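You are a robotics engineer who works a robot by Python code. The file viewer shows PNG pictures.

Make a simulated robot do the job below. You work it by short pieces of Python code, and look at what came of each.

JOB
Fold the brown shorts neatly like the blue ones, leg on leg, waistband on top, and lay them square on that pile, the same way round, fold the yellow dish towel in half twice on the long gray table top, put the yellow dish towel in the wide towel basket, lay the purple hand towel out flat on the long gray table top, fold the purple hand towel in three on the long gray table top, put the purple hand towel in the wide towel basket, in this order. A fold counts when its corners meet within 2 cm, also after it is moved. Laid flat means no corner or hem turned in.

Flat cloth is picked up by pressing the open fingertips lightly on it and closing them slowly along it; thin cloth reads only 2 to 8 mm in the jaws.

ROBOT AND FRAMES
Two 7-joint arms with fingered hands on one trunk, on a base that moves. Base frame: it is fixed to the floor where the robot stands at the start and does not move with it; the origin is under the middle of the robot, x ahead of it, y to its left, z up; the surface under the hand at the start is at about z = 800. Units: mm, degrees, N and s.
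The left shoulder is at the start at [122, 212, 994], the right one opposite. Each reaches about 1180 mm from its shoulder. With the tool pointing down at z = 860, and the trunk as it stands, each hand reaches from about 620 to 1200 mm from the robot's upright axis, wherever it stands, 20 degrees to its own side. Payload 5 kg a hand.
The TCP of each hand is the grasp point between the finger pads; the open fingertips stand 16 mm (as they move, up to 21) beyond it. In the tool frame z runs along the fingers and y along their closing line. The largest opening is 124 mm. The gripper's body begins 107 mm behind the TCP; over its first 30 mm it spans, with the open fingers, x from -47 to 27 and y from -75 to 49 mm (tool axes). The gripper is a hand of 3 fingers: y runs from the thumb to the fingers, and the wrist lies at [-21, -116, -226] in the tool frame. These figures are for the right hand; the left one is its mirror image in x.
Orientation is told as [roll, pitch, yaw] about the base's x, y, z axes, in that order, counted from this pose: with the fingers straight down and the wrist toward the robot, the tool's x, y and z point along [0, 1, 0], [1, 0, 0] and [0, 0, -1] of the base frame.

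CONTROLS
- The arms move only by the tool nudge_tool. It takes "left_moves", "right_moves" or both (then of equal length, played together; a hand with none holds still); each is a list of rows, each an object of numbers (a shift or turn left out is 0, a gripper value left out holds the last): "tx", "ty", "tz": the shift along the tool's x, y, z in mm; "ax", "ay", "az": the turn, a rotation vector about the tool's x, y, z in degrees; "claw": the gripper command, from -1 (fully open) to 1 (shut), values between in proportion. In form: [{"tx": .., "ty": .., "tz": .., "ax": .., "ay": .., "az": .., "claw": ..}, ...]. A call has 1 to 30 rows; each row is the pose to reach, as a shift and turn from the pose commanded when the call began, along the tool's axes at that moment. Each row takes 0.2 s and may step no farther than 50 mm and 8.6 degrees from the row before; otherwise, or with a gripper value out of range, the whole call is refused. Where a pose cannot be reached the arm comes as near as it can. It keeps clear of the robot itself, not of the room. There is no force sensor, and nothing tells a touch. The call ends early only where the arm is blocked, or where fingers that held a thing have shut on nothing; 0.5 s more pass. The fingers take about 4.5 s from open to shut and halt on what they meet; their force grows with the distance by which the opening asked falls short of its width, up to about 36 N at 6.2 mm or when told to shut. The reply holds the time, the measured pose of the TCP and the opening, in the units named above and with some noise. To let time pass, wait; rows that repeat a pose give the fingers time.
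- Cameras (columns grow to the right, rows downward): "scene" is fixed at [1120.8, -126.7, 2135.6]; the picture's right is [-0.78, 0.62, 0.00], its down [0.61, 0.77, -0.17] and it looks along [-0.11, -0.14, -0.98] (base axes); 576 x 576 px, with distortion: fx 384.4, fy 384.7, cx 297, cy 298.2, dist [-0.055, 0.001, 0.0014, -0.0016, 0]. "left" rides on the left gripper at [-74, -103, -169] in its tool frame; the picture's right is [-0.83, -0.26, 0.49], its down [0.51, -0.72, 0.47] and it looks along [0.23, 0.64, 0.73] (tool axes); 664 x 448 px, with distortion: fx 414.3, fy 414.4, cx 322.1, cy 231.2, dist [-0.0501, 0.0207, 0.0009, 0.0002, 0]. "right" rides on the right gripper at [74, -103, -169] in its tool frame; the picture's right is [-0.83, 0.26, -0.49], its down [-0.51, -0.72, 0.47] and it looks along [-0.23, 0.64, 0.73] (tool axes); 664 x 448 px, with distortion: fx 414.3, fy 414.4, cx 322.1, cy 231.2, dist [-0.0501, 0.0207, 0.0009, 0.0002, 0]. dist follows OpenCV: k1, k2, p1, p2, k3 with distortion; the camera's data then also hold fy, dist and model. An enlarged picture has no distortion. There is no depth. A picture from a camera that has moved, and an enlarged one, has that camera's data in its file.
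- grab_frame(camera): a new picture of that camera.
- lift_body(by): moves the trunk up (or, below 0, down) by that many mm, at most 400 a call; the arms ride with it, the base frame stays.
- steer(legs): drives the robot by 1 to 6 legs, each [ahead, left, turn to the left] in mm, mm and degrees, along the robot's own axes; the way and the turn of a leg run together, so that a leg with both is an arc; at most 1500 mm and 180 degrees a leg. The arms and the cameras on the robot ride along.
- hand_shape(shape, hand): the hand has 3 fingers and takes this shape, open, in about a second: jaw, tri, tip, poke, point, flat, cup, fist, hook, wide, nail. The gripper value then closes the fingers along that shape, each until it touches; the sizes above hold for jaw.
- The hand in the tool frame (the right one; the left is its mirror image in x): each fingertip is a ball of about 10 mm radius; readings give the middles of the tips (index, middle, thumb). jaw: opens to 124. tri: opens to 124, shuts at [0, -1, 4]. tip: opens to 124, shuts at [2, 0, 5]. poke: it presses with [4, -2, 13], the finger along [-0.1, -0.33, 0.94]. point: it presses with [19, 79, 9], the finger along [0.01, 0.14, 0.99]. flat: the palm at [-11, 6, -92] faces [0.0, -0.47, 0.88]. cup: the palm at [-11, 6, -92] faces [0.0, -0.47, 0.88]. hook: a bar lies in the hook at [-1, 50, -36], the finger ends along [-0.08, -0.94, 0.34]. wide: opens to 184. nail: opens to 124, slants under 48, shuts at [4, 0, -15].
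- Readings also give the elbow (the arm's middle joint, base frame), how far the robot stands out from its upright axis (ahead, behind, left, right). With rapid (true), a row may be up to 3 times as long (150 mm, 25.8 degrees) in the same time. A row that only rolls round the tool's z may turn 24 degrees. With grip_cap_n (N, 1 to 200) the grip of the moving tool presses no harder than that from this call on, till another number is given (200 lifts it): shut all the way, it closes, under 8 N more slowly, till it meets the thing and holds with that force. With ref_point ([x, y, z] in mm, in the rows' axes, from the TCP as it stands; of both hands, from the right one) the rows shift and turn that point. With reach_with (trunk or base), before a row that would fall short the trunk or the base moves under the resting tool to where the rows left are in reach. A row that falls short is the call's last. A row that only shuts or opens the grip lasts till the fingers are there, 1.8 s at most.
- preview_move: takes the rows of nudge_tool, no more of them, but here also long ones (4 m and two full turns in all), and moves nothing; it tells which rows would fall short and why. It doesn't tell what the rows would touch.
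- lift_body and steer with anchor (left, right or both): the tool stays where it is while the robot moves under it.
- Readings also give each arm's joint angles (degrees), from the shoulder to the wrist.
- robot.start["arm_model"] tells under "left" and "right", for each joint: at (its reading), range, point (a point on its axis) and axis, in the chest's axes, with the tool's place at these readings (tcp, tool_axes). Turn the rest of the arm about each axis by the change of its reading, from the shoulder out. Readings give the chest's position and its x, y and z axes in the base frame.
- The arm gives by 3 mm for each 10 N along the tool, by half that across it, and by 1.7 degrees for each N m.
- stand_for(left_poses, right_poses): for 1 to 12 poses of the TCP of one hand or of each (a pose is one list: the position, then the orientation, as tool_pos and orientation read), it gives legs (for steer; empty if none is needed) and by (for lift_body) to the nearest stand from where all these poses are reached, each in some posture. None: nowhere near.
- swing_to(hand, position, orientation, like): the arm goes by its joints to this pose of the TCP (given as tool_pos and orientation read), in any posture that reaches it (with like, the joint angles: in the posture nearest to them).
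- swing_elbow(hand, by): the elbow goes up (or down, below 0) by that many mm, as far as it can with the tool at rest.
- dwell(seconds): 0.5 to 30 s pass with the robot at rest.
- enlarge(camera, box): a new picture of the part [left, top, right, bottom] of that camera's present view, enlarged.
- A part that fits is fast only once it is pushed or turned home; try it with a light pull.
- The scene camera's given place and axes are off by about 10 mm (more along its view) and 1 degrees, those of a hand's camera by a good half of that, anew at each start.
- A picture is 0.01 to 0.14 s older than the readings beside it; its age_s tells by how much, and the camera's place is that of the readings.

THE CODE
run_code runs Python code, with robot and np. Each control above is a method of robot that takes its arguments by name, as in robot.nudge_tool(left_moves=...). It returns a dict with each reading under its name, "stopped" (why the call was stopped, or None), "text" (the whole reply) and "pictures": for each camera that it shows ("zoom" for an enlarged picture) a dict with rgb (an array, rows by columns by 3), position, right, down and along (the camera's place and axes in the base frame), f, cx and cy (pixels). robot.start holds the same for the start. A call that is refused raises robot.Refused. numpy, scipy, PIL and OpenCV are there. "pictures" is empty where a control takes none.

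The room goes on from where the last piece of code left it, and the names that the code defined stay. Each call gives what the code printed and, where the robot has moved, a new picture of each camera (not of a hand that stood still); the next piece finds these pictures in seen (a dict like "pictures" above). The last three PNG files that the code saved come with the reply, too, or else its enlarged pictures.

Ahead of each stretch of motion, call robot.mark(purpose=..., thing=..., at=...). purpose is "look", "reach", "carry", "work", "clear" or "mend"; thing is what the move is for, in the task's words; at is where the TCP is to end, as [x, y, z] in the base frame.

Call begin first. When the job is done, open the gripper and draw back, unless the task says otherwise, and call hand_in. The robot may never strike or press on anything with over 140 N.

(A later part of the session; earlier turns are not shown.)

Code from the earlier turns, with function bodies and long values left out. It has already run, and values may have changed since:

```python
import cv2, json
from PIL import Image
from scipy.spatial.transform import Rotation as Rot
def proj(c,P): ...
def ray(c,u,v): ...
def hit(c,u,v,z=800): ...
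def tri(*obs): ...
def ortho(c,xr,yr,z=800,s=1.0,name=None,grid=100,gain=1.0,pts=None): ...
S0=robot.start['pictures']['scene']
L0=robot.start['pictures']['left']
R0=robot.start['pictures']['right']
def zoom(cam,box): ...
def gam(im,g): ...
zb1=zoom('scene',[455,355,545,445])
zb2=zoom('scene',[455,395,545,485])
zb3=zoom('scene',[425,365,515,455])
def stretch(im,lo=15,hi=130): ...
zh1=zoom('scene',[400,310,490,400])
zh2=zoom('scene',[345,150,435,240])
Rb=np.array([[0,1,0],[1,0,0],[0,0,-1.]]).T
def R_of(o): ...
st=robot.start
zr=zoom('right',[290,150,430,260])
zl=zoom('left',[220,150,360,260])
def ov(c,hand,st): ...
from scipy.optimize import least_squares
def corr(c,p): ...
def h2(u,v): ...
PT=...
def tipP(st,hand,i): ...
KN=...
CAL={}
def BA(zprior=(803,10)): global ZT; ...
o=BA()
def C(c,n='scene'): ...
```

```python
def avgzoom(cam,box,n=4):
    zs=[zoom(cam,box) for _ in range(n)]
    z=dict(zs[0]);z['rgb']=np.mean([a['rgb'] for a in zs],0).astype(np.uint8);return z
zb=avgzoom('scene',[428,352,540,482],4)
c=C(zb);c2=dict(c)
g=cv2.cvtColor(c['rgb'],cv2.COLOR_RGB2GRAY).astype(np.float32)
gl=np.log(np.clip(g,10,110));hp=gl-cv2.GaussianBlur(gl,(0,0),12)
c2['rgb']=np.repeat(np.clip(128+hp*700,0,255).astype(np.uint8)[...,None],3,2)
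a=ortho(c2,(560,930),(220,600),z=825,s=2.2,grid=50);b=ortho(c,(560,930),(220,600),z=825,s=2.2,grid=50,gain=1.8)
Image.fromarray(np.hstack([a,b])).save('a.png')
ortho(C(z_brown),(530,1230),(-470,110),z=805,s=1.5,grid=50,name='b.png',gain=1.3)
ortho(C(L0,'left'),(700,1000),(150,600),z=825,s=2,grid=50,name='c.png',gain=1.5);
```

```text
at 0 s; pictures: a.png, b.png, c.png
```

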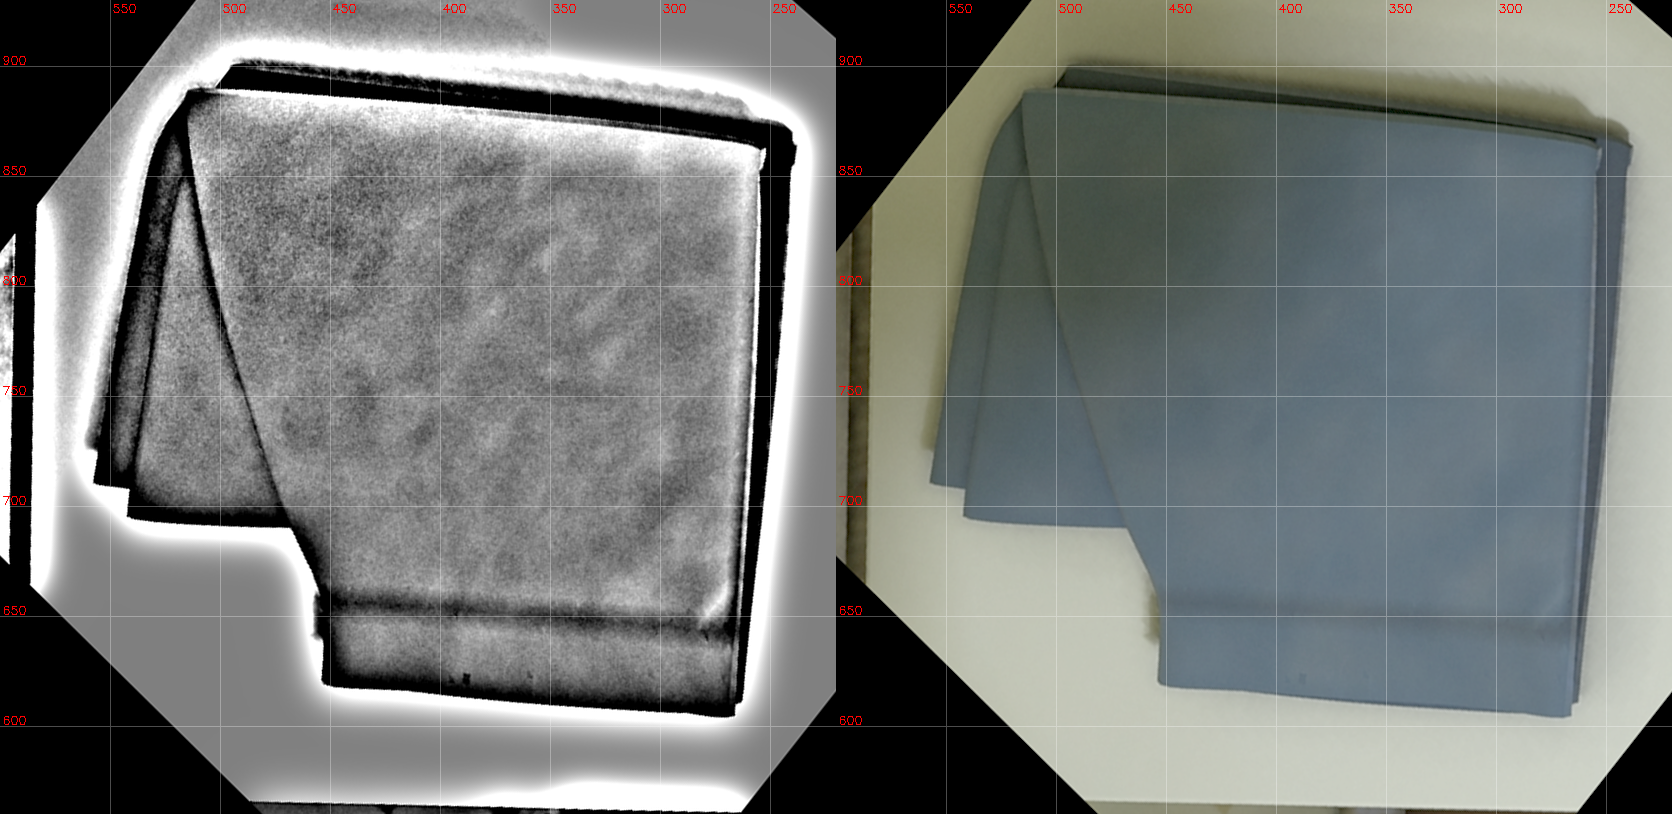

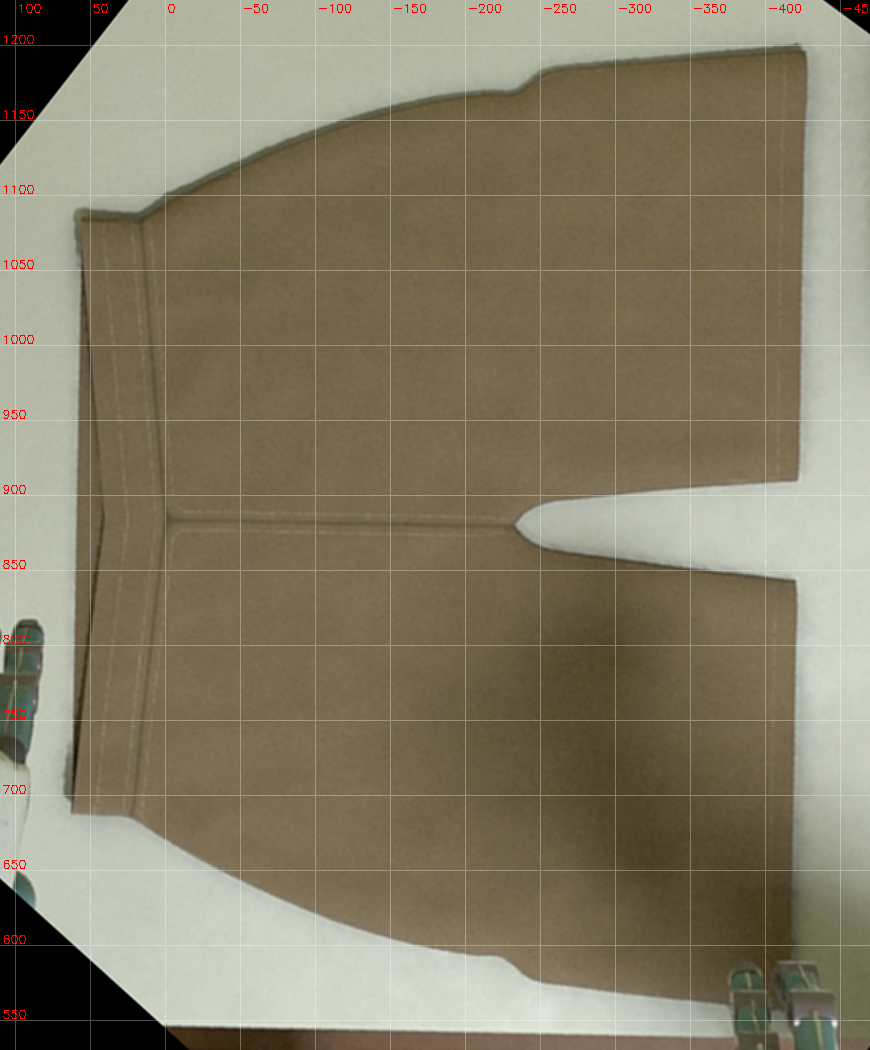

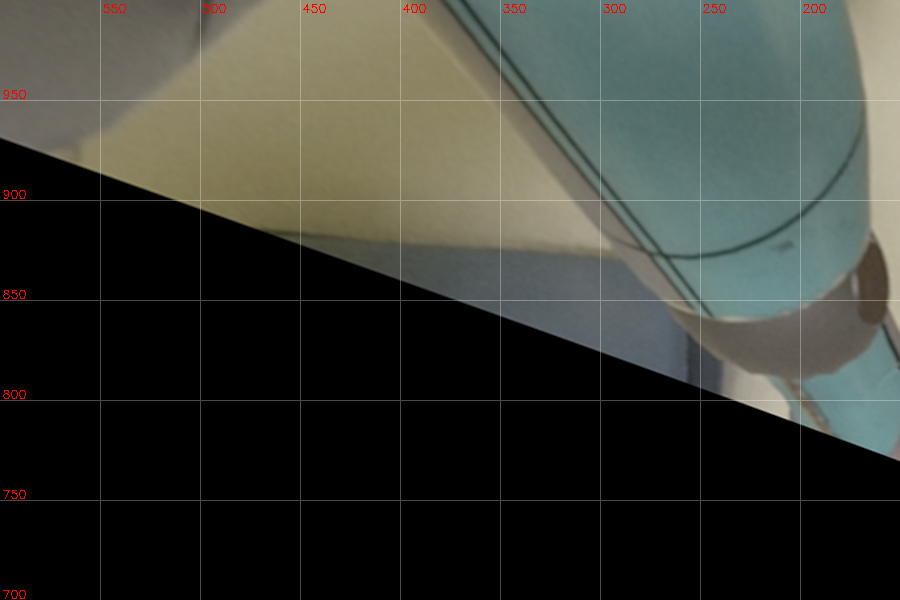

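```python
from scipy.spatial.transform import Slerp
def RR(yaw=0,pitch=0,roll=0):
    # yaw about base z; pitch>0: fingers lean forward (away from wrist); roll>0: fingers lean to the left
    return (Rot.from_euler('z',yaw,degrees=True)*Rot.from_euler('y',-pitch,degrees=True)*Rot.from_euler('x',roll,degrees=True)).as_matrix()@Rb
def eul(R): return Rot.from_matrix(R@Rb.T).as_euler('xyz',degrees=True)
def pose6(p,R): return [float(v) for v in list(p)+list(eul(R))]
CMD={};ST=robot.start
def sync(r,hands=('left','right')):
    for h in hands:
        w=CMD[h][2] if h in CMD else 124
        CMD[h]=(np.array(r[h+'_tool_pos'],float),R_of(r[h+'_orientation']),w)
sync(ST)
def torows(h,path):
    p0,R0_,_=CMD[h];rows=[]
    for p,R,w in path:
        t=R0_.T@(np.array(p)-p0);a=Rot.from_matrix(R0_.T@R).as_rotvec(degrees=True)
        rows.append(dict(tx=float(t[0]),ty=float(t[1]),tz=float(t[2]),ax=float(a[0]),ay=float(a[1]),az=float(a[2]),claw=float(np.clip(1-w/62,-1,1))))
    return rows
pl=[((1060,40,900),RR(0,0),50),((1060,40,822),RR(0,0),50),((885,40,1000),RR(0,15),0),((710,40,830),RR(0,35),0)]
pr=[((1170,-400,900),RR(0,10),50),((1170,-400,822),RR(0,10),50),((880,-400,1100),RR(0,15),0),((590,-400,830),RR(0,35),0)]
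r=robot.preview_move(left_moves=torows('left',pl),right_moves=torows('right',pr));print(r)
r=robot.stand_for(left_poses=[pose6(p,R) for p,R,w in pl],right_poses=[pose6(p,R) for p,R,w in pr]);print(r)
pr0=[((1170,-400,900),RR(0,0),50),((1170,-400,822),RR(0,0),50)]+pr[2:]
r=robot.stand_for(left_poses=[pose6(p,R) for p,R,w in pl],right_poses=[pose6(p,R) for p,R,w in pr0]);print(r)
```

```text
{'stopped': None, 'text': 'right hand would fall short: row 1, 2, 4 (row 1: joint 7 at its end (1 is at the shoulder); short by 34.0 mm and 1.0 degrees; the last pose is in reach with the trunk moved by 100.0 mm; with reach_with the robot looks for a place from which the rows are in reach)\nleft fingertips at the last pose, as now bent (base frame): [[770.0, 31.0, 867.0], [772.0, 56.0, 867.0], [652.0, 40.0, 787.0]]\nright fingertips at the last pose, as now bent (base frame): [[650.0, -391.0, 867.0], [652.0, -416.0, 867.0], [532.0, -400.0, 787.0]]', 'right hand would fall short': 'row 1, 2, 4 (row 1: joint 7 at its end (1 is at the shoulder); short by 34.0 mm and 1.0 degrees; the last pose is in reach with the trunk moved by 100.0 mm; with reach_with the robot looks for a place from which the rows are in reach)', 'left fingertips at the last pose, as now bent (base frame)': [[770.0, 31.0, 867.0], [772.0, 56.0, 867.0], [652.0, 40.0, 787.0]], 'right fingertips at the last pose, as now bent (base frame)': [[650.0, -391.0, 867.0], [652.0, -416.0, 867.0], [532.0, -400.0, 787.0]], 'pictures': {}}
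{'stopped': None, 'text': 'legs: [[300.0, -75.0, 0.0]]\nby: 300.0', 'legs': [[300.0, -75.0, 0.0]], 'by': 300.0, 'pictures': {}}
{'stopped': None, 'text': 'legs: [[300.0, 150.0, 0.0], [0.0, 0.0, 15.0]]\nby: 100.0', 'legs': [[300.0, 150.0, 0.0], [0.0, 0.0, 15.0]], 'by': 100.0, 'pictures': {}}
at 0 s; pictures: scene
```

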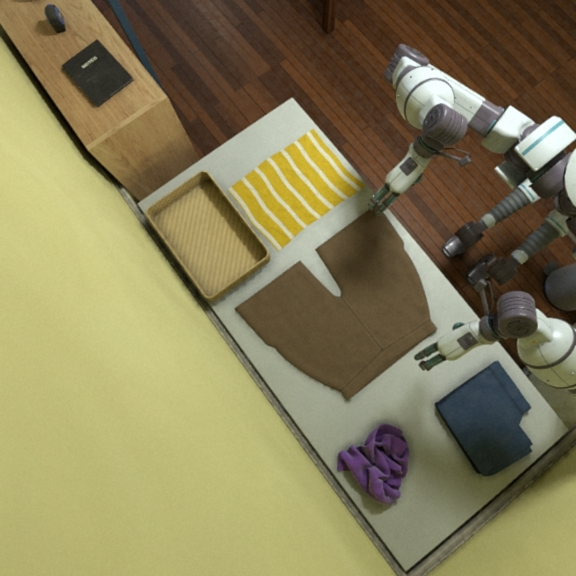

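```python
AM=robot.start['arm_model']
def rotm(a,t):
    K=np.array([[0,-a[2],a[1]],[a[2],0,-a[0]],[-a[1],a[0],0]]);return np.eye(3)+np.sin(t)*K+(1-np.cos(t))*K@K
MD={}
for h in ('left','right'):
    m=AM[h];ax=np.array(m['axis']);ax/=np.linalg.norm(ax,axis=1)[:,None]
    T=np.array(m['tool_axes']).T;u,_,vt=np.linalg.svd(T)
    MD[h]=dict(at=np.array(m['at']),rg=np.array(m['range']),pt=np.array(m['point']),ax=ax,tcp=np.array(m['tcp']),T=u@vt)
def fk(h,q,ch):
    m=MD[h];R=ch[1].copy();t=ch[0].copy();pts=[];axs=[]
    for i in range(7):
        pts.append(R@m['pt'][i]+t);axs.append(R@m['ax'][i])
        Ri=rotm(m['ax'][i],np.radians(q[i]-m['at'][i]))
        t=t+R@(m['pt'][i]-Ri@m['pt'][i]);R=R@Ri
    return R@m['tcp']+t,R@m['T'],np.array(pts),np.array(axs)
def chest(r): return (np.array(r['chest position'],float),np.array(r['chest axes'],float).T)
def chest_at(x,y,hd,loc=(107,0,1007.2),tilt=40.77):
    Rz=Rot.from_euler('z',hd,degrees=True).as_matrix()
    return (np.array([x,y,0])+Rz@np.array(loc,float),Rz@Rot.from_euler('y',tilt,degrees=True).as_matrix())
def ik(h,p,R,q,ch,it=60,ns=0.0):
    q=np.array(q,float);rg=MD[h]['rg'];mid=rg.mean(1);hw=(rg[:,1]-rg[:,0])/2
    for k in range(it):
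        P,Rr,pts,axs=fk(h,q,ch)
        e=np.concatenate([(np.array(p)-P)/300,Rot.from_matrix(R@Rr.T).as_rotvec()])
        J=np.vstack([np.cross(axs,P-pts).T/300,axs.T])
        W=np.ones(7)
        for _ in range(3):
            Jw=J*W;dq=W*(Jw.T@np.linalg.solve(Jw@Jw.T+1e-3*np.eye(6),e))
            if ns:
                g=-((q-mid)/hw)**7*ns;N=np.eye(7)-np.linalg.pinv(Jw)@Jw;dq=dq+W*(N@g)
            qn=q+np.degrees(dq);bad=((qn<rg[:,0]+1)&(dq<0))|((qn>rg[:,1]-1)&(dq>0))
            if not bad.any():break
            W[bad]=0
        s=max(1,np.abs(dq).max()/0.3);q=np.clip(q+np.degrees(dq)/s,rg[:,0]+1,rg[:,1]-1)
        if np.abs(e).max()<5e-4 and (not ns or k>6):break
    P,Rr,pts,axs=fk(h,q,ch)
    return q,np.linalg.norm(P-p),np.degrees(np.linalg.norm(Rot.from_matrix(R@Rr.T).as_rotvec())),pts
for h in ('left','right'):
    P,R,pts,_=fk(h,ST[h+'_joint angles'],chest(ST));print(P,eul(R));print(pts)
rng=np.random.default_rng(0)
def sols(h,p,R,ch,n=30):
    out=[];rg=MD[h]['rg']
    for i in range(n):
        q,e,ea,pts=ik(h,np.array(p,float),R,rng.uniform(rg[:,0],rg[:,1]),ch,it=60)
        if e<1 and ea<.5: out.append((q,pts[3]))
    return out
for h in ('left','right'):
    for q,el in sorted(sols(h,CMD[h][0],CMD[h][1],chest(ST),40),key=lambda a:a[1][2]): print(h,q.round(),el.round())
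```

```text
[ 786.73   64.96 1032.3 ] [-0.24  0.15 -0.01]
[[ 121.65  128.    994.14]
 [ 121.65  211.8   994.14]
 [ 236.01  295.78 1015.58]
 [ 520.3   464.28 1081.18]
 [ 590.36  352.83 1143.88]
 [ 671.52   87.25 1258.04]
 [ 704.54   87.07 1213.95]]
[ 599.56 -351.1  1032.21] [-0.1   0.24 -0.18]
[[ 121.65 -127.9   994.14]
 [ 121.65 -211.6   994.14]
 [ 155.8  -351.01  994.09]
 [ 262.38 -669.73 1017.11]
 [ 349.17 -590.6  1103.7 ]
 [ 484.67 -371.73 1258.27]
 [ 517.53 -371.92 1214.16]]
left [ 138.   35.  -66.  104. -112.  101. -118.] [ 529.  457. 1061.]
left [ 139.   35.  -68.  104.   69. -100.   63.] [ 526.  460. 1068.]
left [ -40.  145.  112.  104.   69. -100.   63.] [ 525.  460. 1071.]
left [146.  37. -76. 104.  73. -94.  65.] [ 509.  471. 1108.]
left [ 147.   37.  -78.  104. -106.   93. -115.] [ 506.  472. 1114.]
left [ -12.  143.   75.  104.  -93.   75. -112.] [ 448.  469. 1234.]
left [ -9. 144.  71. 104.  89. -72.  68.] [ 439.  464. 1250.]
left [ -8. 144.  70. 104.  89. -72.  68.] [ 438.  463. 1253.]
left [ -5. 145.  66. 104.  91. -69.  68.] [ 429.  458. 1269.]
right [ 114.   70.  -29.  127.  -98.  106. -133.] [ 301. -656.  973.]
right [135.  77. -54. 127.  86. -97.  47.] [ 257. -671. 1024.]
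right [149.  78. -70. 127.  88. -93.  48.] [ 240. -674. 1046.]
right [-13. 101.  89. 127.  89. -90.  48.] [ 223. -675. 1069.]
right [  31.  106.   40.  127.  -86.   78. -133.] [ 174. -665. 1142.]
right [ 45. 114.  22. 127.  99. -68.  46.] [ 140. -644. 1201.]
right [ 46. 115.  20. 127. 100. -66.  46.] [ 134. -639. 1212.]
right [  53.  137.    1.  127.  -66.   44. -142.] [  84. -540. 1342.]
at 0 s; pictures: none, as the robot has not moved
```

```python
z1=zoom('scene',[376,100,576,400]);z2=zoom('scene',[140,160,300,320]);z3=zoom('scene',[476,330,576,500])
print(z1['rgb'].shape)
Image.fromarray(cv2.resize(gam(z1['rgb'],1.5),None,fx=1.6,fy=1.6,interpolation=cv2.INTER_CUBIC)).save('a.png')
Image.fromarray(np.hstack([gam(z2['rgb'],1.2),gam(z3['rgb'],1.5)])).save('b.png')
for u,v in [(455,245),(478,272),(560,290)]: print(hit(C(S0),u,v,50))
```

```text
(576, 576, 3)
[  45.64 -119.17   50.  ]
[48.94 76.68 50.  ]
[-251.6   442.29   50.  ]
at 0 s; pictures: a.png, b.png
```

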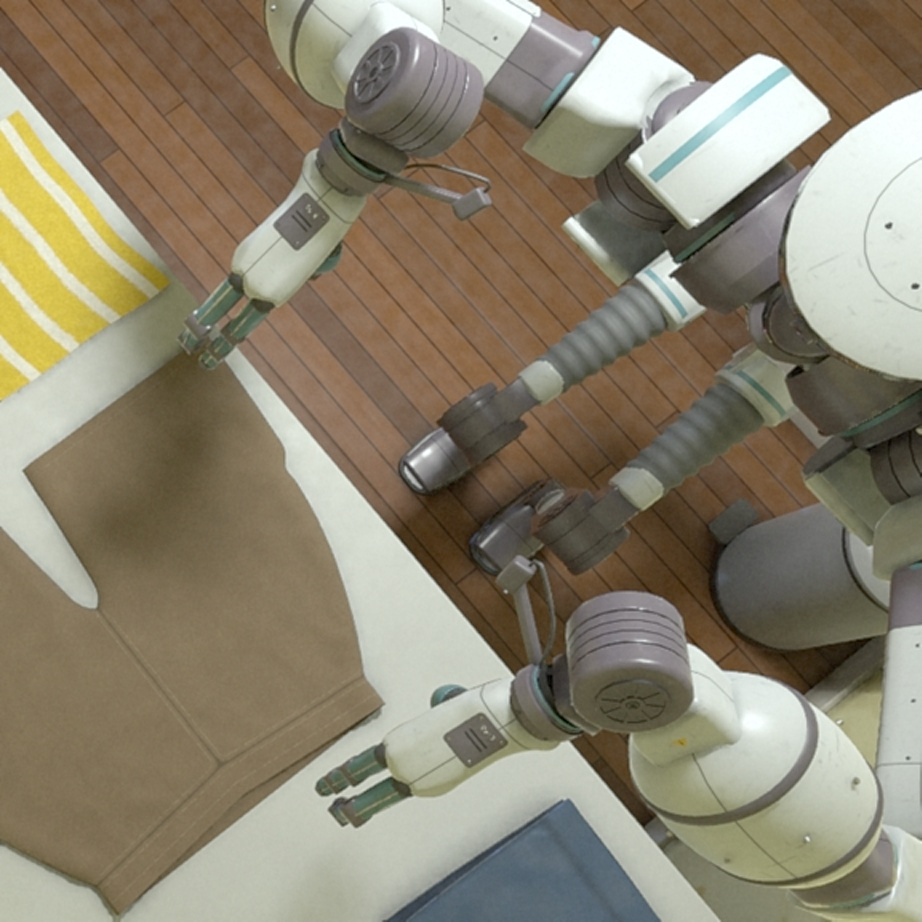

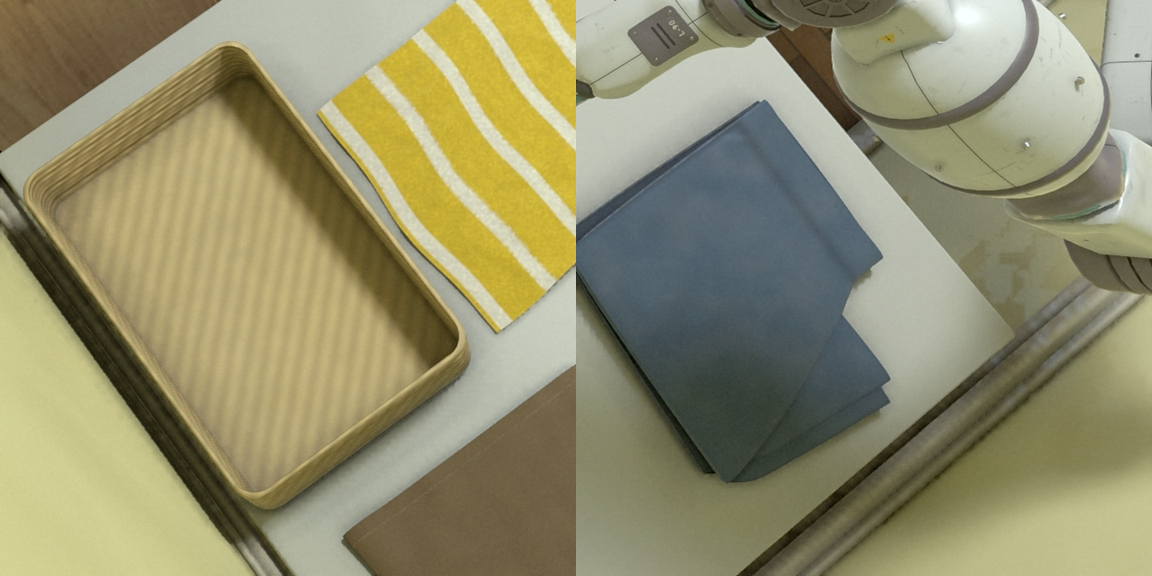

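```python
def rep(r):
    global ST
    ST=r
    print('t',r['clock'],'stopped',r['stopped'])
    for h in ('left','right'):
        print(h,r[h+'_tool_pos'],r[h+'_orientation'],'w',r[h+'_grip_width'],'err',(np.array(r[h+'_tool_pos'])-CMD[h][0]).round(1),'q',r[h+'_joint angles'],'el',r[h+'_elbow'],'tips',r[h+'_fingertips'])
    print('base',r['robot x, y, heading'],'chest',r['chest position'],r['chest axes'][0],r['trunk travel left (down, up)'])
robot.mark(purpose='reach',thing='brown shorts',at=[1170,-400,822])
r=robot.steer(legs=[[220,-180,0]]);sync(r);rep(r)
r=robot.lift_body(by=270,anchor='both');rep(r);sync(r);print(r['text'])
```

```text
t 2.4 stopped None
left [1004.5, -118.0, 1034.1] [-0.3, 0.1, -0.1] w 123.7 err [0. 0. 0.] q [141.4, 35.8, -70.5, 104.1, 70.4, -98.0, 63.5] el [739.9, 281.1, 1081.9] tips [[-9.5, 71.6, 3.8], [15.8, 71.6, 5.1], [0.2, -72.3, 2.5]]
right [816.6, -533.4, 1033.3] [-0.2, 0.1, -0.2] w 123.7 err [0. 0. 0.] q [130.7, 76.2, -49.9, 126.9, -94.3, 98.3, -132.5] el [480.0, -852.2, 1017.1] tips [[9.5, 71.0, 3.5], [-16.5, 72.2, 4.9], [-0.4, -72.2, 2.2]]
base [215.1, -182.1, -0.4] chest [324.1, -181.3, 1007.5] [0.7581, -0.0022, -0.6522] [-186.0, 377.0]
t 7.2 stopped None
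left [1006.0, -119.3, 1031.9] [-0.3, 0.2, 0.0] w 123.7 err [ 1.5 -1.3 -2.2] q [111.6, 38.0, -86.4, 104.9, 53.6, -77.9, 70.1] el [684.1, 295.1, 1242.9] tips [[-9.5, 71.6, 3.8], [15.8, 71.6, 5.1], [0.2, -72.3, 2.5]]
right [817.6, -534.7, 1031.5] [-0.3, 0.2, -0.3] w 123.7 err [ 1.  -1.3 -1.8] q [98.9, 81.7, -73.8, 131.0, -120.8, 68.5, -125.8] el [385.1, -862.9, 1244.9] tips [[9.5, 71.0, 3.5], [-16.5, 72.2, 4.9], [-0.4, -72.2, 2.2]]
base [215.6, -182.5, -0.4] chest [266.9, -182.3, 1272.5] [0.9062, -0.0022, -0.4228] [-456.0, 107.0]
clock: 7.2
left_tool_pos: [1006.0, -119.3, 1031.9]
left_orientation: [-0.3, 0.2, 0.0]
left_grip_width: 123.7
left_shape: jaw
left_fingertips: [[-9.5, 71.6, 3.8], [15.8, 71.6, 5.1], [0.2, -72.3, 2.5]]
left_joint angles: [111.6, 38.0, -86.4, 104.9, 53.6, -77.9, 70.1]
left_elbow: [684.1, 295.1, 1242.9]
right_tool_pos: [817.6, -534.7, 1031.5]
right_orientation: [-0.3, 0.2, -0.3]
right_grip_width: 123.7
right_shape: jaw
right_fingertips: [[9.5, 71.0, 3.5], [-16.5, 72.2, 4.9], [-0.4, -72.2, 2.2]]
right_joint angles: [98.9, 81.7, -73.8, 131.0, -120.8, 68.5, -125.8]
right_elbow: [385.1, -862.9, 1244.9]
trunk travel left (down, up): [-456.0, 107.0]
robot x, y, heading: [215.6, -182.5, -0.4]
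stands out: [880.0, 260.0, 560.0, 760.0]
chest position: [266.9, -182.3, 1272.5]
chest axes: [[0.9062, -0.0022, -0.4228], [0.0024, 1.0, 0.0], [0.4228, -0.001, 0.9062]]
at 7 s; pictures: scene, right, left
```

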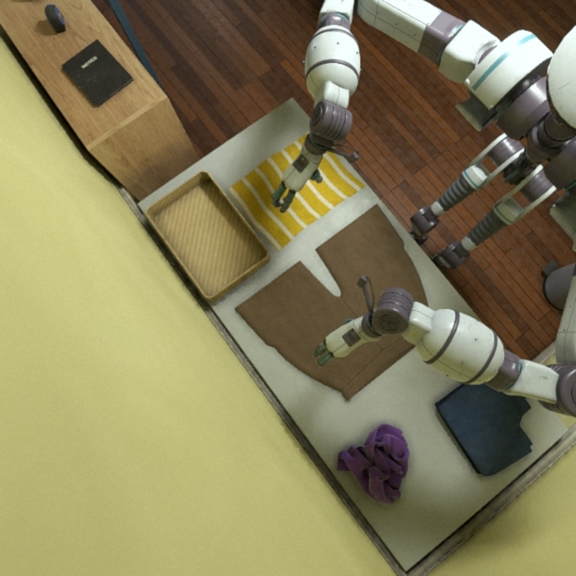

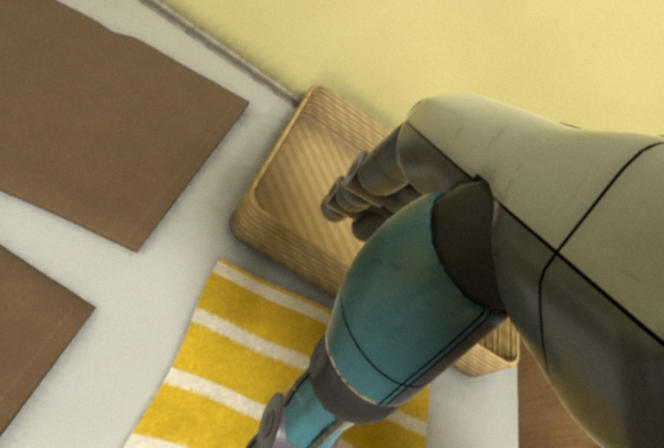

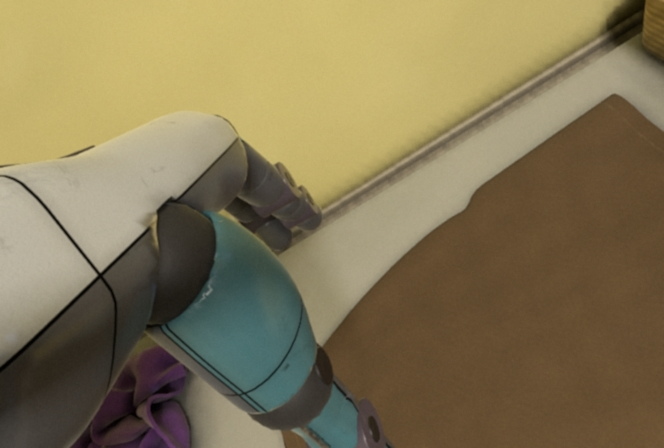

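```python
R1=seen['right'];L1=seen['left'];S1=seen['scene']
zy=avgzoom('scene',[220,120,375,275],2)
PT['hfo'][2].extend([('right',R1,249,101.5,1),('left',L1,615,93.5,1)])
PT['hin'][2].append(('right',R1,95,308,1))
PT['hfi']=(3,2,[('scene',z_brown,187,179,1.2),('right',R1,136,251,1)])
PT['ycorner']=(2,2,[('scene',z_brown,132,157,1.5),('right',R1,219,259,1)])
PT['fstep'][2].append(('left',L1,467,209,1.5))
o=BA()
ch=chest(ST)
def simpath(h,path,q,ch,ns=0.02,show=True):
    out=[]
    for p,R,*_ in path:
        q,e,ea,pts=ik(h,np.array(p,float),R,q,ch,ns=ns);out.append((q,e,ea,pts[3]))
        if show: print(h,np.round(p),q.round(),'e',round(e,1),round(ea,1),'el',pts[3].round())
    return out
pr=[((1170,-400,900),RR(0,0)),((1170,-400,822),RR(0,0)),((1080,-400,1020),RR(0,5)),((880,-400,1100),RR(0,15)),((680,-400,1000),RR(0,28)),((590,-400,830),RR(0,35))]
simpath('right',pr,[100,50,-80,80,55,-70,50],ch);simpath('right',pr,ST['right_joint angles'],ch)
pl=[((1060,40,900),RR(0,0)),((1060,40,822),RR(0,0)),((885,40,1000),RR(0,15)),((710,40,830),RR(0,35))]
simpath('left',pl,ST['left_joint angles'],ch);
# basket rim height
print(tri((C(z2),252-0,494),(C(R1,'right'),318,88)))
Image.fromarray(np.hstack([cv2.resize(R1['rgb'],None,fx=1.286,fy=1.286)[:576],z2['rgb']])).save('a.png')
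```

```text
scene [-2.14  3.23 12.02 -0.22 -1.06 -0.09]
left [-4.64 -3.19 -5.56 -0.01 -0.08  0.73]
right [ 6.06  3.05 -5.88 -0.04  0.02 -0.21]
ZT 802.4344511555607 2.7329136865183936 cost 14.068683221853776 97
crotch [ 879.  -231.7  805.1] [2.3 1.6 3. ]
hin [ 841.6 -418.3  804.6] [1.9 1.3 2.7]
hfo [1197.9 -423.8  807.1] [2.7 1.7 3.2]
nstep [ 578.5 -239.8  804.9] [2.2 1.9 3.3]
wmid [886.1  -1.4 807.6] [1.9 1.4 3. ]
wfar [1085.4   59.6  807.1] [2.5 1.9 3.1]
wfar2 [1082.6   15.7  806.5] [2.5 1.8 3. ]
fstep [1168.7 -231.7  804.8] [2.8 1.9 3.3]
hfi [ 909.3 -418.7  805.3] [2.  1.4 3.1]
ycorner [ 949.5 -494.7  803.4] [2.2 1.6 3.2]
right [1170 -400  900] [ 99.  36. -80.  73.  53. -58.  44.] e 0.0 0.0 el [ 676. -650. 1158.]
right [1170 -400  822] [ 95.  34. -81.  69.  50. -52.  45.] e 0.0 0.0 el [ 674. -636. 1124.]
right [1080 -400 1020] [103.  48. -77.  97.  50. -68.  53.] e 0.0 0.0 el [ 625. -726. 1202.]
right [ 880 -400 1100] [104.  65. -74. 134.  42. -78.  70.] e 0.0 0.0 el [ 513. -814. 1230.]
right [ 680 -400 1000] [ 79.  86. -82. 134.  -0. -29.  92.] e 159.1 19.4 el [ 340. -869. 1228.]
right [ 590 -400  830] [ 25.  67. -78. 134. -74. -76. 113.] e 65.4 9.4 el [ 290. -823. 1049.]
right [1170 -400  900] [  98.   36.  -79.   73. -128.   58. -137.] e 0.0 0.0 el [ 675. -650. 1154.]
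right [1170 -400  822] [  94.   34.  -81.   69. -130.   52. -136.] e 0.0 0.0 el [ 674. -636. 1123.]
right [1080 -400 1020] [ 103.   48.  -77.   97. -130.   68. -127.] e 0.0 0.0 el [ 625. -726. 1202.]
right [ 880 -400 1100] [ 104.   65.  -74.  134. -138.   78. -110.] e 0.0 0.0 el [ 513. -814. 1231.]
right [ 680 -400 1000] [  12.   46.    7.  134. -138.   49. -159.] e 159.3 19.4 el [ 244. -742.  936.]
right [ 590 -400  830] [ -31.   48.   15.  134. -138.    6. -159.] e 90.8 28.2 el [  42. -755. 1062.]
left [1060   40  900] [103.  48. -90.  95.  50. -59.  58.] e 0.0 0.0 el [ 625.  361. 1191.]
left [1060   40  822] [ 98.  46. -91.  91.  45. -54.  61.] e 0.0 0.0 el [ 626.  350. 1157.]
left [ 885   40 1000] [102.  66. -87. 133.  30. -70.  77.] e 0.0 0.0 el [ 508.  452. 1216.]
left [710  40 830] [ 64.  70. -98. 141. -41. -77. 104.] e 0.0 0.0 el [ 408.  467. 1109.]
(array([1235.57, -496.31,  866.54]), [0.9, 0.9])
at 7 s; pictures: a.png
```

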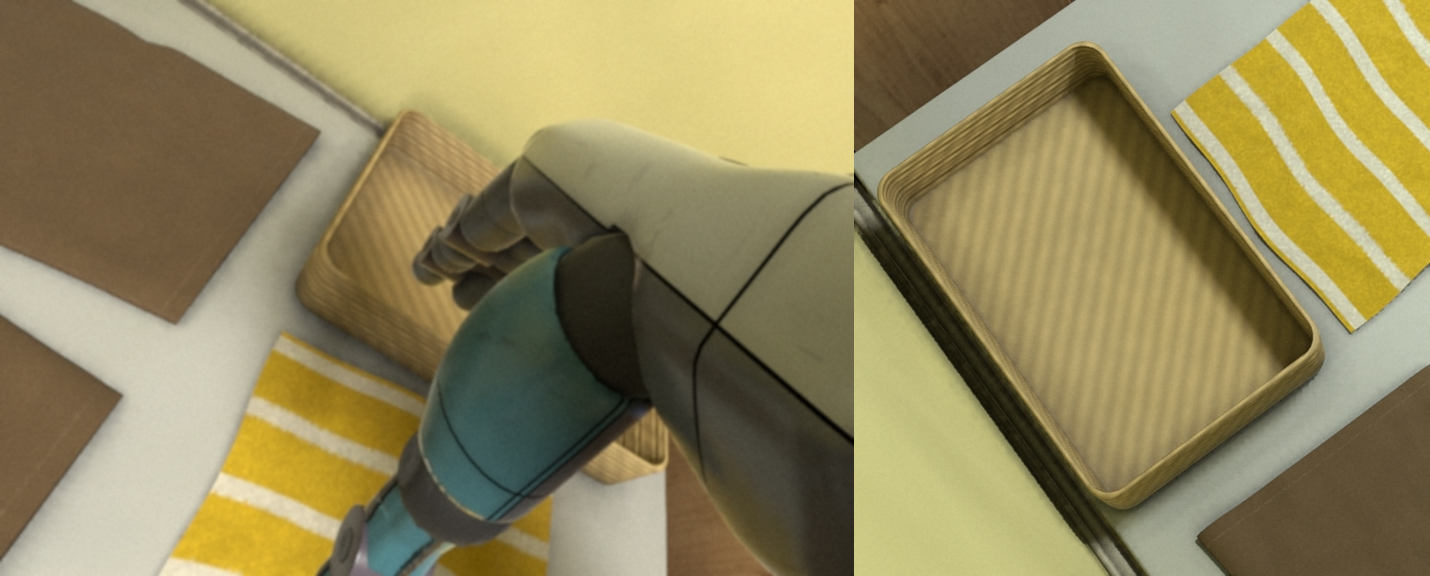

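```python
from scipy.interpolate import PchipInterpolator, CubicSpline
from scipy.spatial.transform import RotationSpline
def mkpath(h,wps,n,ease=True,ts=None,wend=1.0):
    """wps: list of (p,R,w); starts at the commanded pose"""
    W=[CMD[h]]+[(np.array(p,float),R,w) for p,R,w in wps]
    P=np.array([a[0] for a in W]);Rs=Rot.from_matrix([a[1] for a in W])
    if ts is None:
        d=np.linalg.norm(np.diff(P,axis=0),axis=1)+3*np.degrees((Rs[:-1].inv()*Rs[1:]).magnitude())+1e-3
        ts=np.concatenate([[0],np.cumsum(d)])/d.sum()
    else: ts=np.concatenate([[0],ts])
    u=np.arange(1,n+1)/n
    s=0.45*u+0.55*(3*u**2-2*u**3) if ease else u
    s=np.clip(s,0,1)
    pp=PchipInterpolator(ts,P)(s);rr=Slerp(ts,Rs)(s).as_matrix()
    ww=np.interp(np.clip(u/wend,0,1) if len(wps)==1 else s,ts,[a[2] for a in W])
    return [(pp[i],rr[i],ww[i]) for i in range(n)]
def steps(h,path):
    W=[CMD[h]]+path
    return max(np.linalg.norm(W[i+1][0]-W[i][0]) for i in range(len(path))),max(np.degrees(Rot.from_matrix(W[i][1].T@W[i+1][1]).magnitude()) for i in range(len(path)))
def play(left=None,right=None,quiet=False,**kw):
    n=len(left or right);r=None
    for i in range(0,n,30):
        a={}
        if left: a['left_moves']=torows('left',left[i:i+30])
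        if right: a['right_moves']=torows('right',right[i:i+30])
        r=robot.nudge_tool(**a,**kw)
        for h,pa in (('left',left),('right',right)):
            if pa: p,R,w=pa[i:i+30][-1];CMD[h]=(np.array(p,float),R,w)
        extra={k:v for k,v in r.items() if k not in robot.start}
        if extra: print(extra)
        if r['stopped'] or any('short' in k for k in extra):
            print(r['text']);break
    if not quiet: rep(r)
    else: globals()['ST']=r
    return r
def go(left=None,right=None,vmax=42,amax=7.5,nmin=2,ts=None,wend=1.0,dry=False,**kw):
    n=nmin
    while True:
        pa={h:mkpath(h,w,n,ts=ts,wend=wend) for h,w in (('left',left),('right',right)) if w}
        if all(steps(h,p)[0]<=vmax and steps(h,p)[1]<=amax for h,p in pa.items()):break
        n+=1
    if dry: return pa
    return play(pa.get('left'),pa.get('right'),**kw)
def prev(pa):
    n=len(next(iter(pa.values())));ix=np.unique(np.linspace(0,n-1,min(n,30)).round().astype(int))
    r=robot.preview_move(**{h+'_moves':torows(h,[p[i] for i in ix]) for h,p in pa.items()})
    print(n,'rows:',[ (k,v) for k,v in r.items() if k not in('text','pictures','stopped') and 'fingertips' not in k])
W0=46
robot.mark(purpose='reach',thing='brown shorts',at=[1157,-402,845])
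r=go(left=[((1043,33,845),RR(0),W0)],right=[((1080,-420,960),RR(0),70),((1157,-402,845),RR(0),W0)],nmin=16,wend=0.9)
```

```text
{"left joints allow a turn about the tool's z of": [200.0, -130.0], "right joints allow a turn about the tool's z of": [110.0, -20.0]}
t 10.9 stopped None
left [1044.1, 33.4, 846.3] [0.1, -0.1, 0.0] w 43.4 err [1.1 0.4 1.3] q [99.3, 47.8, -91.4, 95.8, 44.7, -56.9, 62.7] el [620.9, 359.0, 1169.0] tips [[-7.8, 29.8, 5.0], [15.3, 32.2, 4.8], [-0.1, -32.4, 3.6]]
right [1157.0, -400.9, 846.4] [0.1, 0.1, -0.1] w 43.0 err [0.  1.1 1.4] q [94.4, 36.5, -78.8, 73.3, -130.7, 55.4, -134.8] el [665.9, -651.1, 1127.9] tips [[8.0, 28.2, 4.9], [-14.5, 30.4, 4.2], [0.6, -30.5, 3.1]]
base [215.6, -182.5, -0.4] chest [266.8, -182.3, 1272.3] [0.9061, -0.0022, -0.423] [-456.0, 107.0]
at 11 s; pictures: scene, right, left
```

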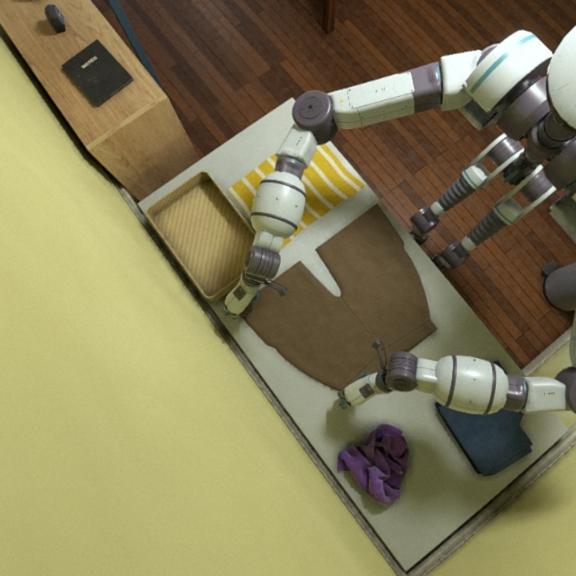

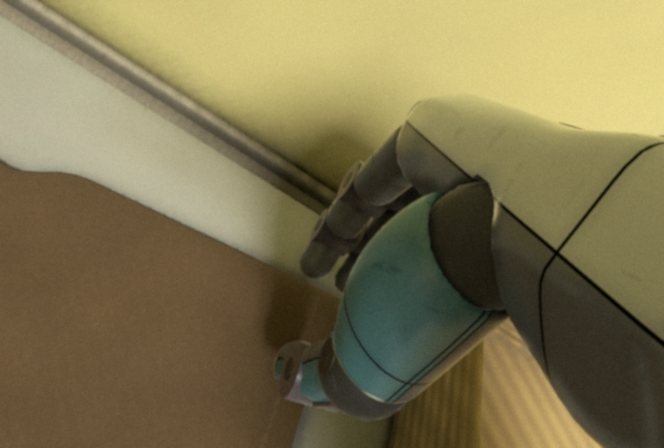

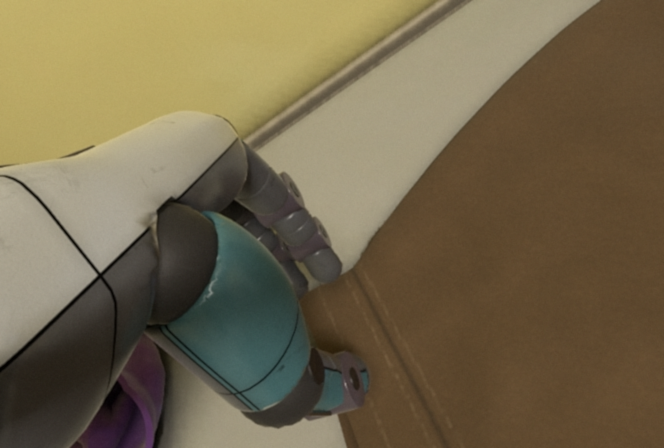

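```python
L2=seen['left'];R2=seen['right']
print(hit(C(L2,'left'),354,267,806),hit(C(R2,'right'),303,410,805),hit(C(R2,'right'),250,253,805))
for z in (820,816):
    r=go(left=[((1043,33,z),RR(0),W0)],right=[((1157,-402,z),RR(0),W0)],nmin=3 if z==820 else 1)
```

```text
[1089.27   18.91  806.  ] [1120.94 -426.23  805.  ] [1193.11 -361.66  805.  ]
{"left joints allow a turn about the tool's z of": [190.0, -140.0], "right joints allow a turn about the tool's z of": [100.0, -20.0]}
t 12.1 stopped None
left [1043.6, 33.2, 822.1] [0.1, -0.2, 0.1] w 45.0 err [0.6 0.2 2.1] q [97.3, 47.2, -91.3, 94.5, 42.8, -55.6, 63.4] el [620.9, 355.1, 1155.9] tips [[-8.1, 32.2, 5.4], [14.9, 33.8, 5.2], [-0.3, -34.1, 3.8]]
right [1157.2, -400.6, 821.2] [0.1, 0.0, -0.1] w 45.0 err [0.2 1.4 1.2] q [93.0, 35.8, -79.2, 71.7, -131.8, 53.4, -134.5] el [664.9, -646.1, 1117.0] tips [[8.9, 33.0, 5.0], [-15.7, 33.6, 5.0], [0.2, -34.5, 3.0]]
base [215.6, -182.5, -0.4] chest [266.6, -182.3, 1272.3] [0.9062, -0.0022, -0.4229] [-456.0, 107.0]
{"left joints allow a turn about the tool's z of": [190.0, -140.0], "right joints allow a turn about the tool's z of": [100.0, -20.0]}
t 12.8 stopped None
left [1043.9, 33.2, 820.0] [0.1, -0.3, 0.0] w 45.5 err [0.9 0.2 4. ] q [97.0, 47.1, -91.2, 94.3, 42.5, -55.4, 63.5] el [621.1, 354.9, 1155.0] tips [[-8.1, 32.2, 5.4], [14.9, 33.8, 5.2], [-0.3, -34.1, 3.8]]
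right [1156.6, -401.0, 818.2] [0.1, 0.0, -0.1] w 45.0 err [-0.4  1.   2.2] q [92.8, 35.7, -79.3, 71.5, -131.9, 53.2, -134.4] el [664.9, -645.1, 1114.9] tips [[8.9, 33.0, 5.0], [-15.7, 33.6, 5.0], [0.2, -34.5, 3.0]]
base [215.6, -182.5, -0.4] chest [266.2, -182.5, 1272.4] [0.9063, -0.0021, -0.4225] [-456.0, 107.0]
at 13 s; pictures: scene, right, left
```

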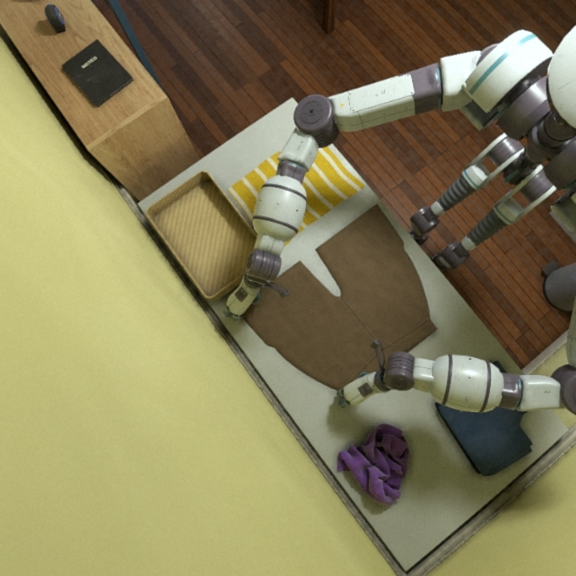

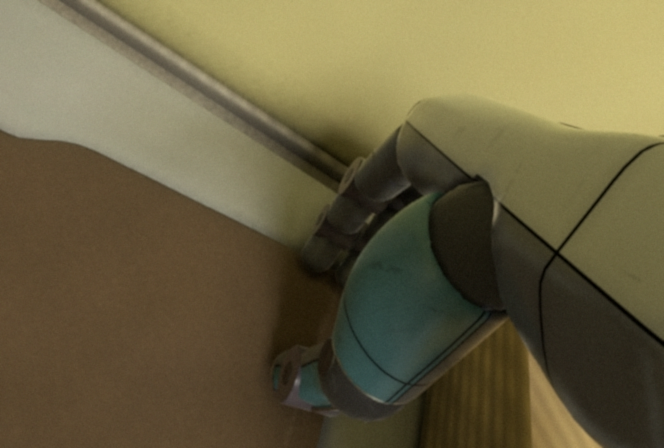

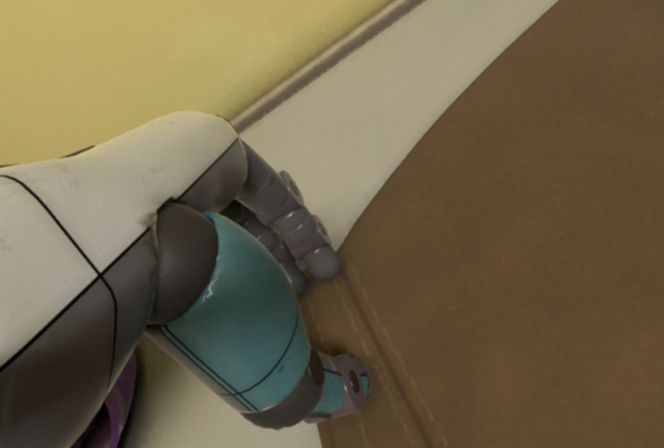

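```python
def pinchpath(h,z=None,share=1.0,step=4.6,hold=2,R=None):
    """close along the cloth; share=1: thumb stays, 0: symmetric, -1: fingers stay"""
    p0,R0_,w0=CMD[h];R=R0_ if R is None else R
    y=R[:,1].copy();y[2]=0;y/=np.linalg.norm(y)
    n=int(np.ceil(w0/step));out=[]
    p0=p0.copy()
    if z is not None:p0[2]=z
    out.append((p0,R,w0))
    for i in range(1,n+1):
        w=w0*(1-i/n);out.append((p0-y*share*(w0-max(w,4))/2,R,w))
    return out+[out[-1]]*hold
robot.mark(purpose='work',thing='brown shorts',at=[1120,-402,870])
r=play(pinchpath('left',815.5,R=RR(0,1.5)),pinchpath('right',813.5,R=RR(0,1.5)))
pcl=dict(r['pictures'])
r=go(left=[((1014,33,862),RR(0,3),0)],right=[((1126,-402,875),RR(0,3),0)],vmax=18)
```

```text
{"left joints allow a turn about the tool's z of": [200.0, -130.0], "right joints allow a turn about the tool's z of": [120.0, -20.0]}
t 16.9 stopped None
left [1022.7, 32.5, 819.8] [-0.2, -1.6, 0.1] w 2.2 err [ 0.7 -0.5  4.3] q [96.5, 49.2, -91.8, 98.6, 39.2, -55.8, 67.0] el [607.9, 367.1, 1154.0] tips [[-9.5, 11.1, 4.9], [15.3, 10.9, 5.3], [2.6, -2.4, 0.1]]
right [1136.2, -400.8, 816.0] [0.3, -1.5, -0.1] w 0.0 err [0.2 1.2 2.5] q [91.5, 38.4, -79.3, 77.1, -135.4, 53.3, -130.4] el [650.9, -664.1, 1110.9] tips [[9.7, 6.4, 6.3], [-18.0, -0.7, 3.2], [-2.1, -2.2, 3.1]]
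base [215.6, -182.5, -0.4] chest [266.4, -182.6, 1271.7] [0.9059, -0.0021, -0.4234] [-456.0, 107.0]
{"left joints allow a turn about the tool's z of": [210.0, -120.0], "right joints allow a turn about the tool's z of": [140.0, -30.0]}
t 19.1 stopped None
left [1013.8, 33.2, 863.5] [0.0, -2.9, -0.4] w 1.8 err [-0.2  0.2  1.5] q [99.1, 51.5, -91.0, 103.2, 40.1, -58.4, 66.8] el [600.1, 380.0, 1173.1] tips [[-9.5, 11.1, 4.9], [17.3, 10.0, 3.2], [3.9, -2.9, 0.4]]
right [1125.9, -400.2, 876.6] [-0.1, -2.9, -0.1] w 0.0 err [-0.1  1.8  1.6] q [94.4, 41.3, -78.3, 83.6, -135.1, 57.9, -129.0] el [645.1, -683.8, 1135.1] tips [[8.8, 5.7, 5.5], [-15.5, 5.1, 3.8], [-0.9, -6.8, 3.2]]
base [215.6, -182.5, -0.4] chest [267.1, -182.5, 1272.0] [0.9058, -0.0022, -0.4237] [-456.0, 107.0]
at 19 s; pictures: scene, right, left
```

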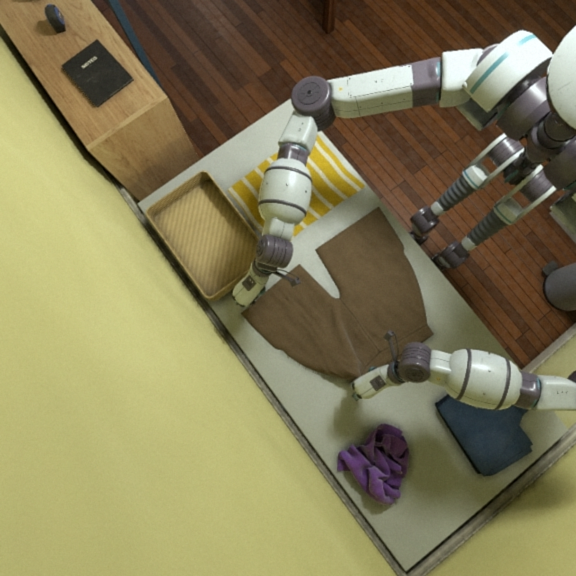

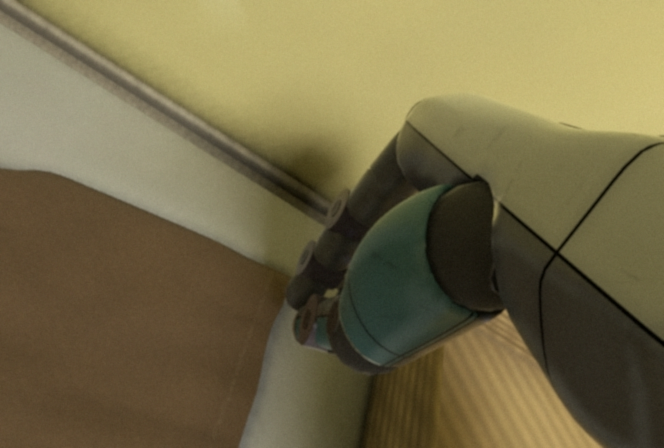

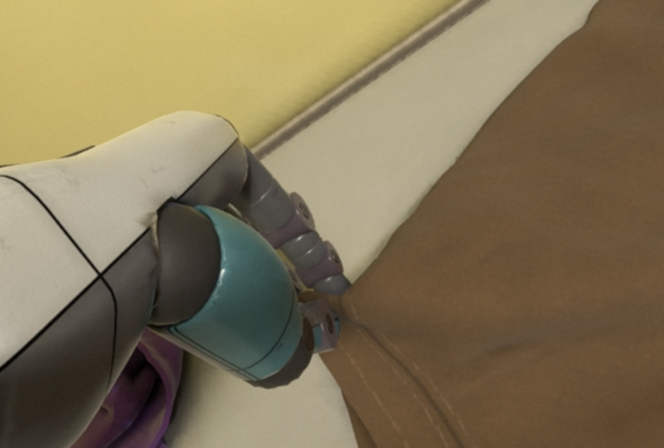

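```python
print(pcl.keys())
zb2_=avgzoom('scene',[225,190,455,420],2)
ortho(C(zb2_),(530,1230),(-470,110),z=805,s=1.3,grid=50,name='a.png',gain=1.3)
zl=zoom('left',[240,220,420,400]);zr=zoom('right',[220,220,400,400])
Image.fromarray(np.hstack([gam(zl['rgb'],1.5),gam(zr['rgb'],1.5)])).save('b.png')
Image.fromarray(np.hstack([gam(pcl['left']['rgb'],1.5),gam(pcl['right']['rgb'],1.5)])).save('c.png')
```

```text
dict_keys([])
Traceback (most recent call last):
  File "code15", line 7, in <module>
    Image.fromarray(np.hstack([gam(pcl['left']['rgb'],1.5),gam(pcl['right']['rgb'],1.5)])).save('c.png')
                                   ~~~^^^^^^^^
KeyError: 'left'
at 19 s; pictures: a.png, b.png
```

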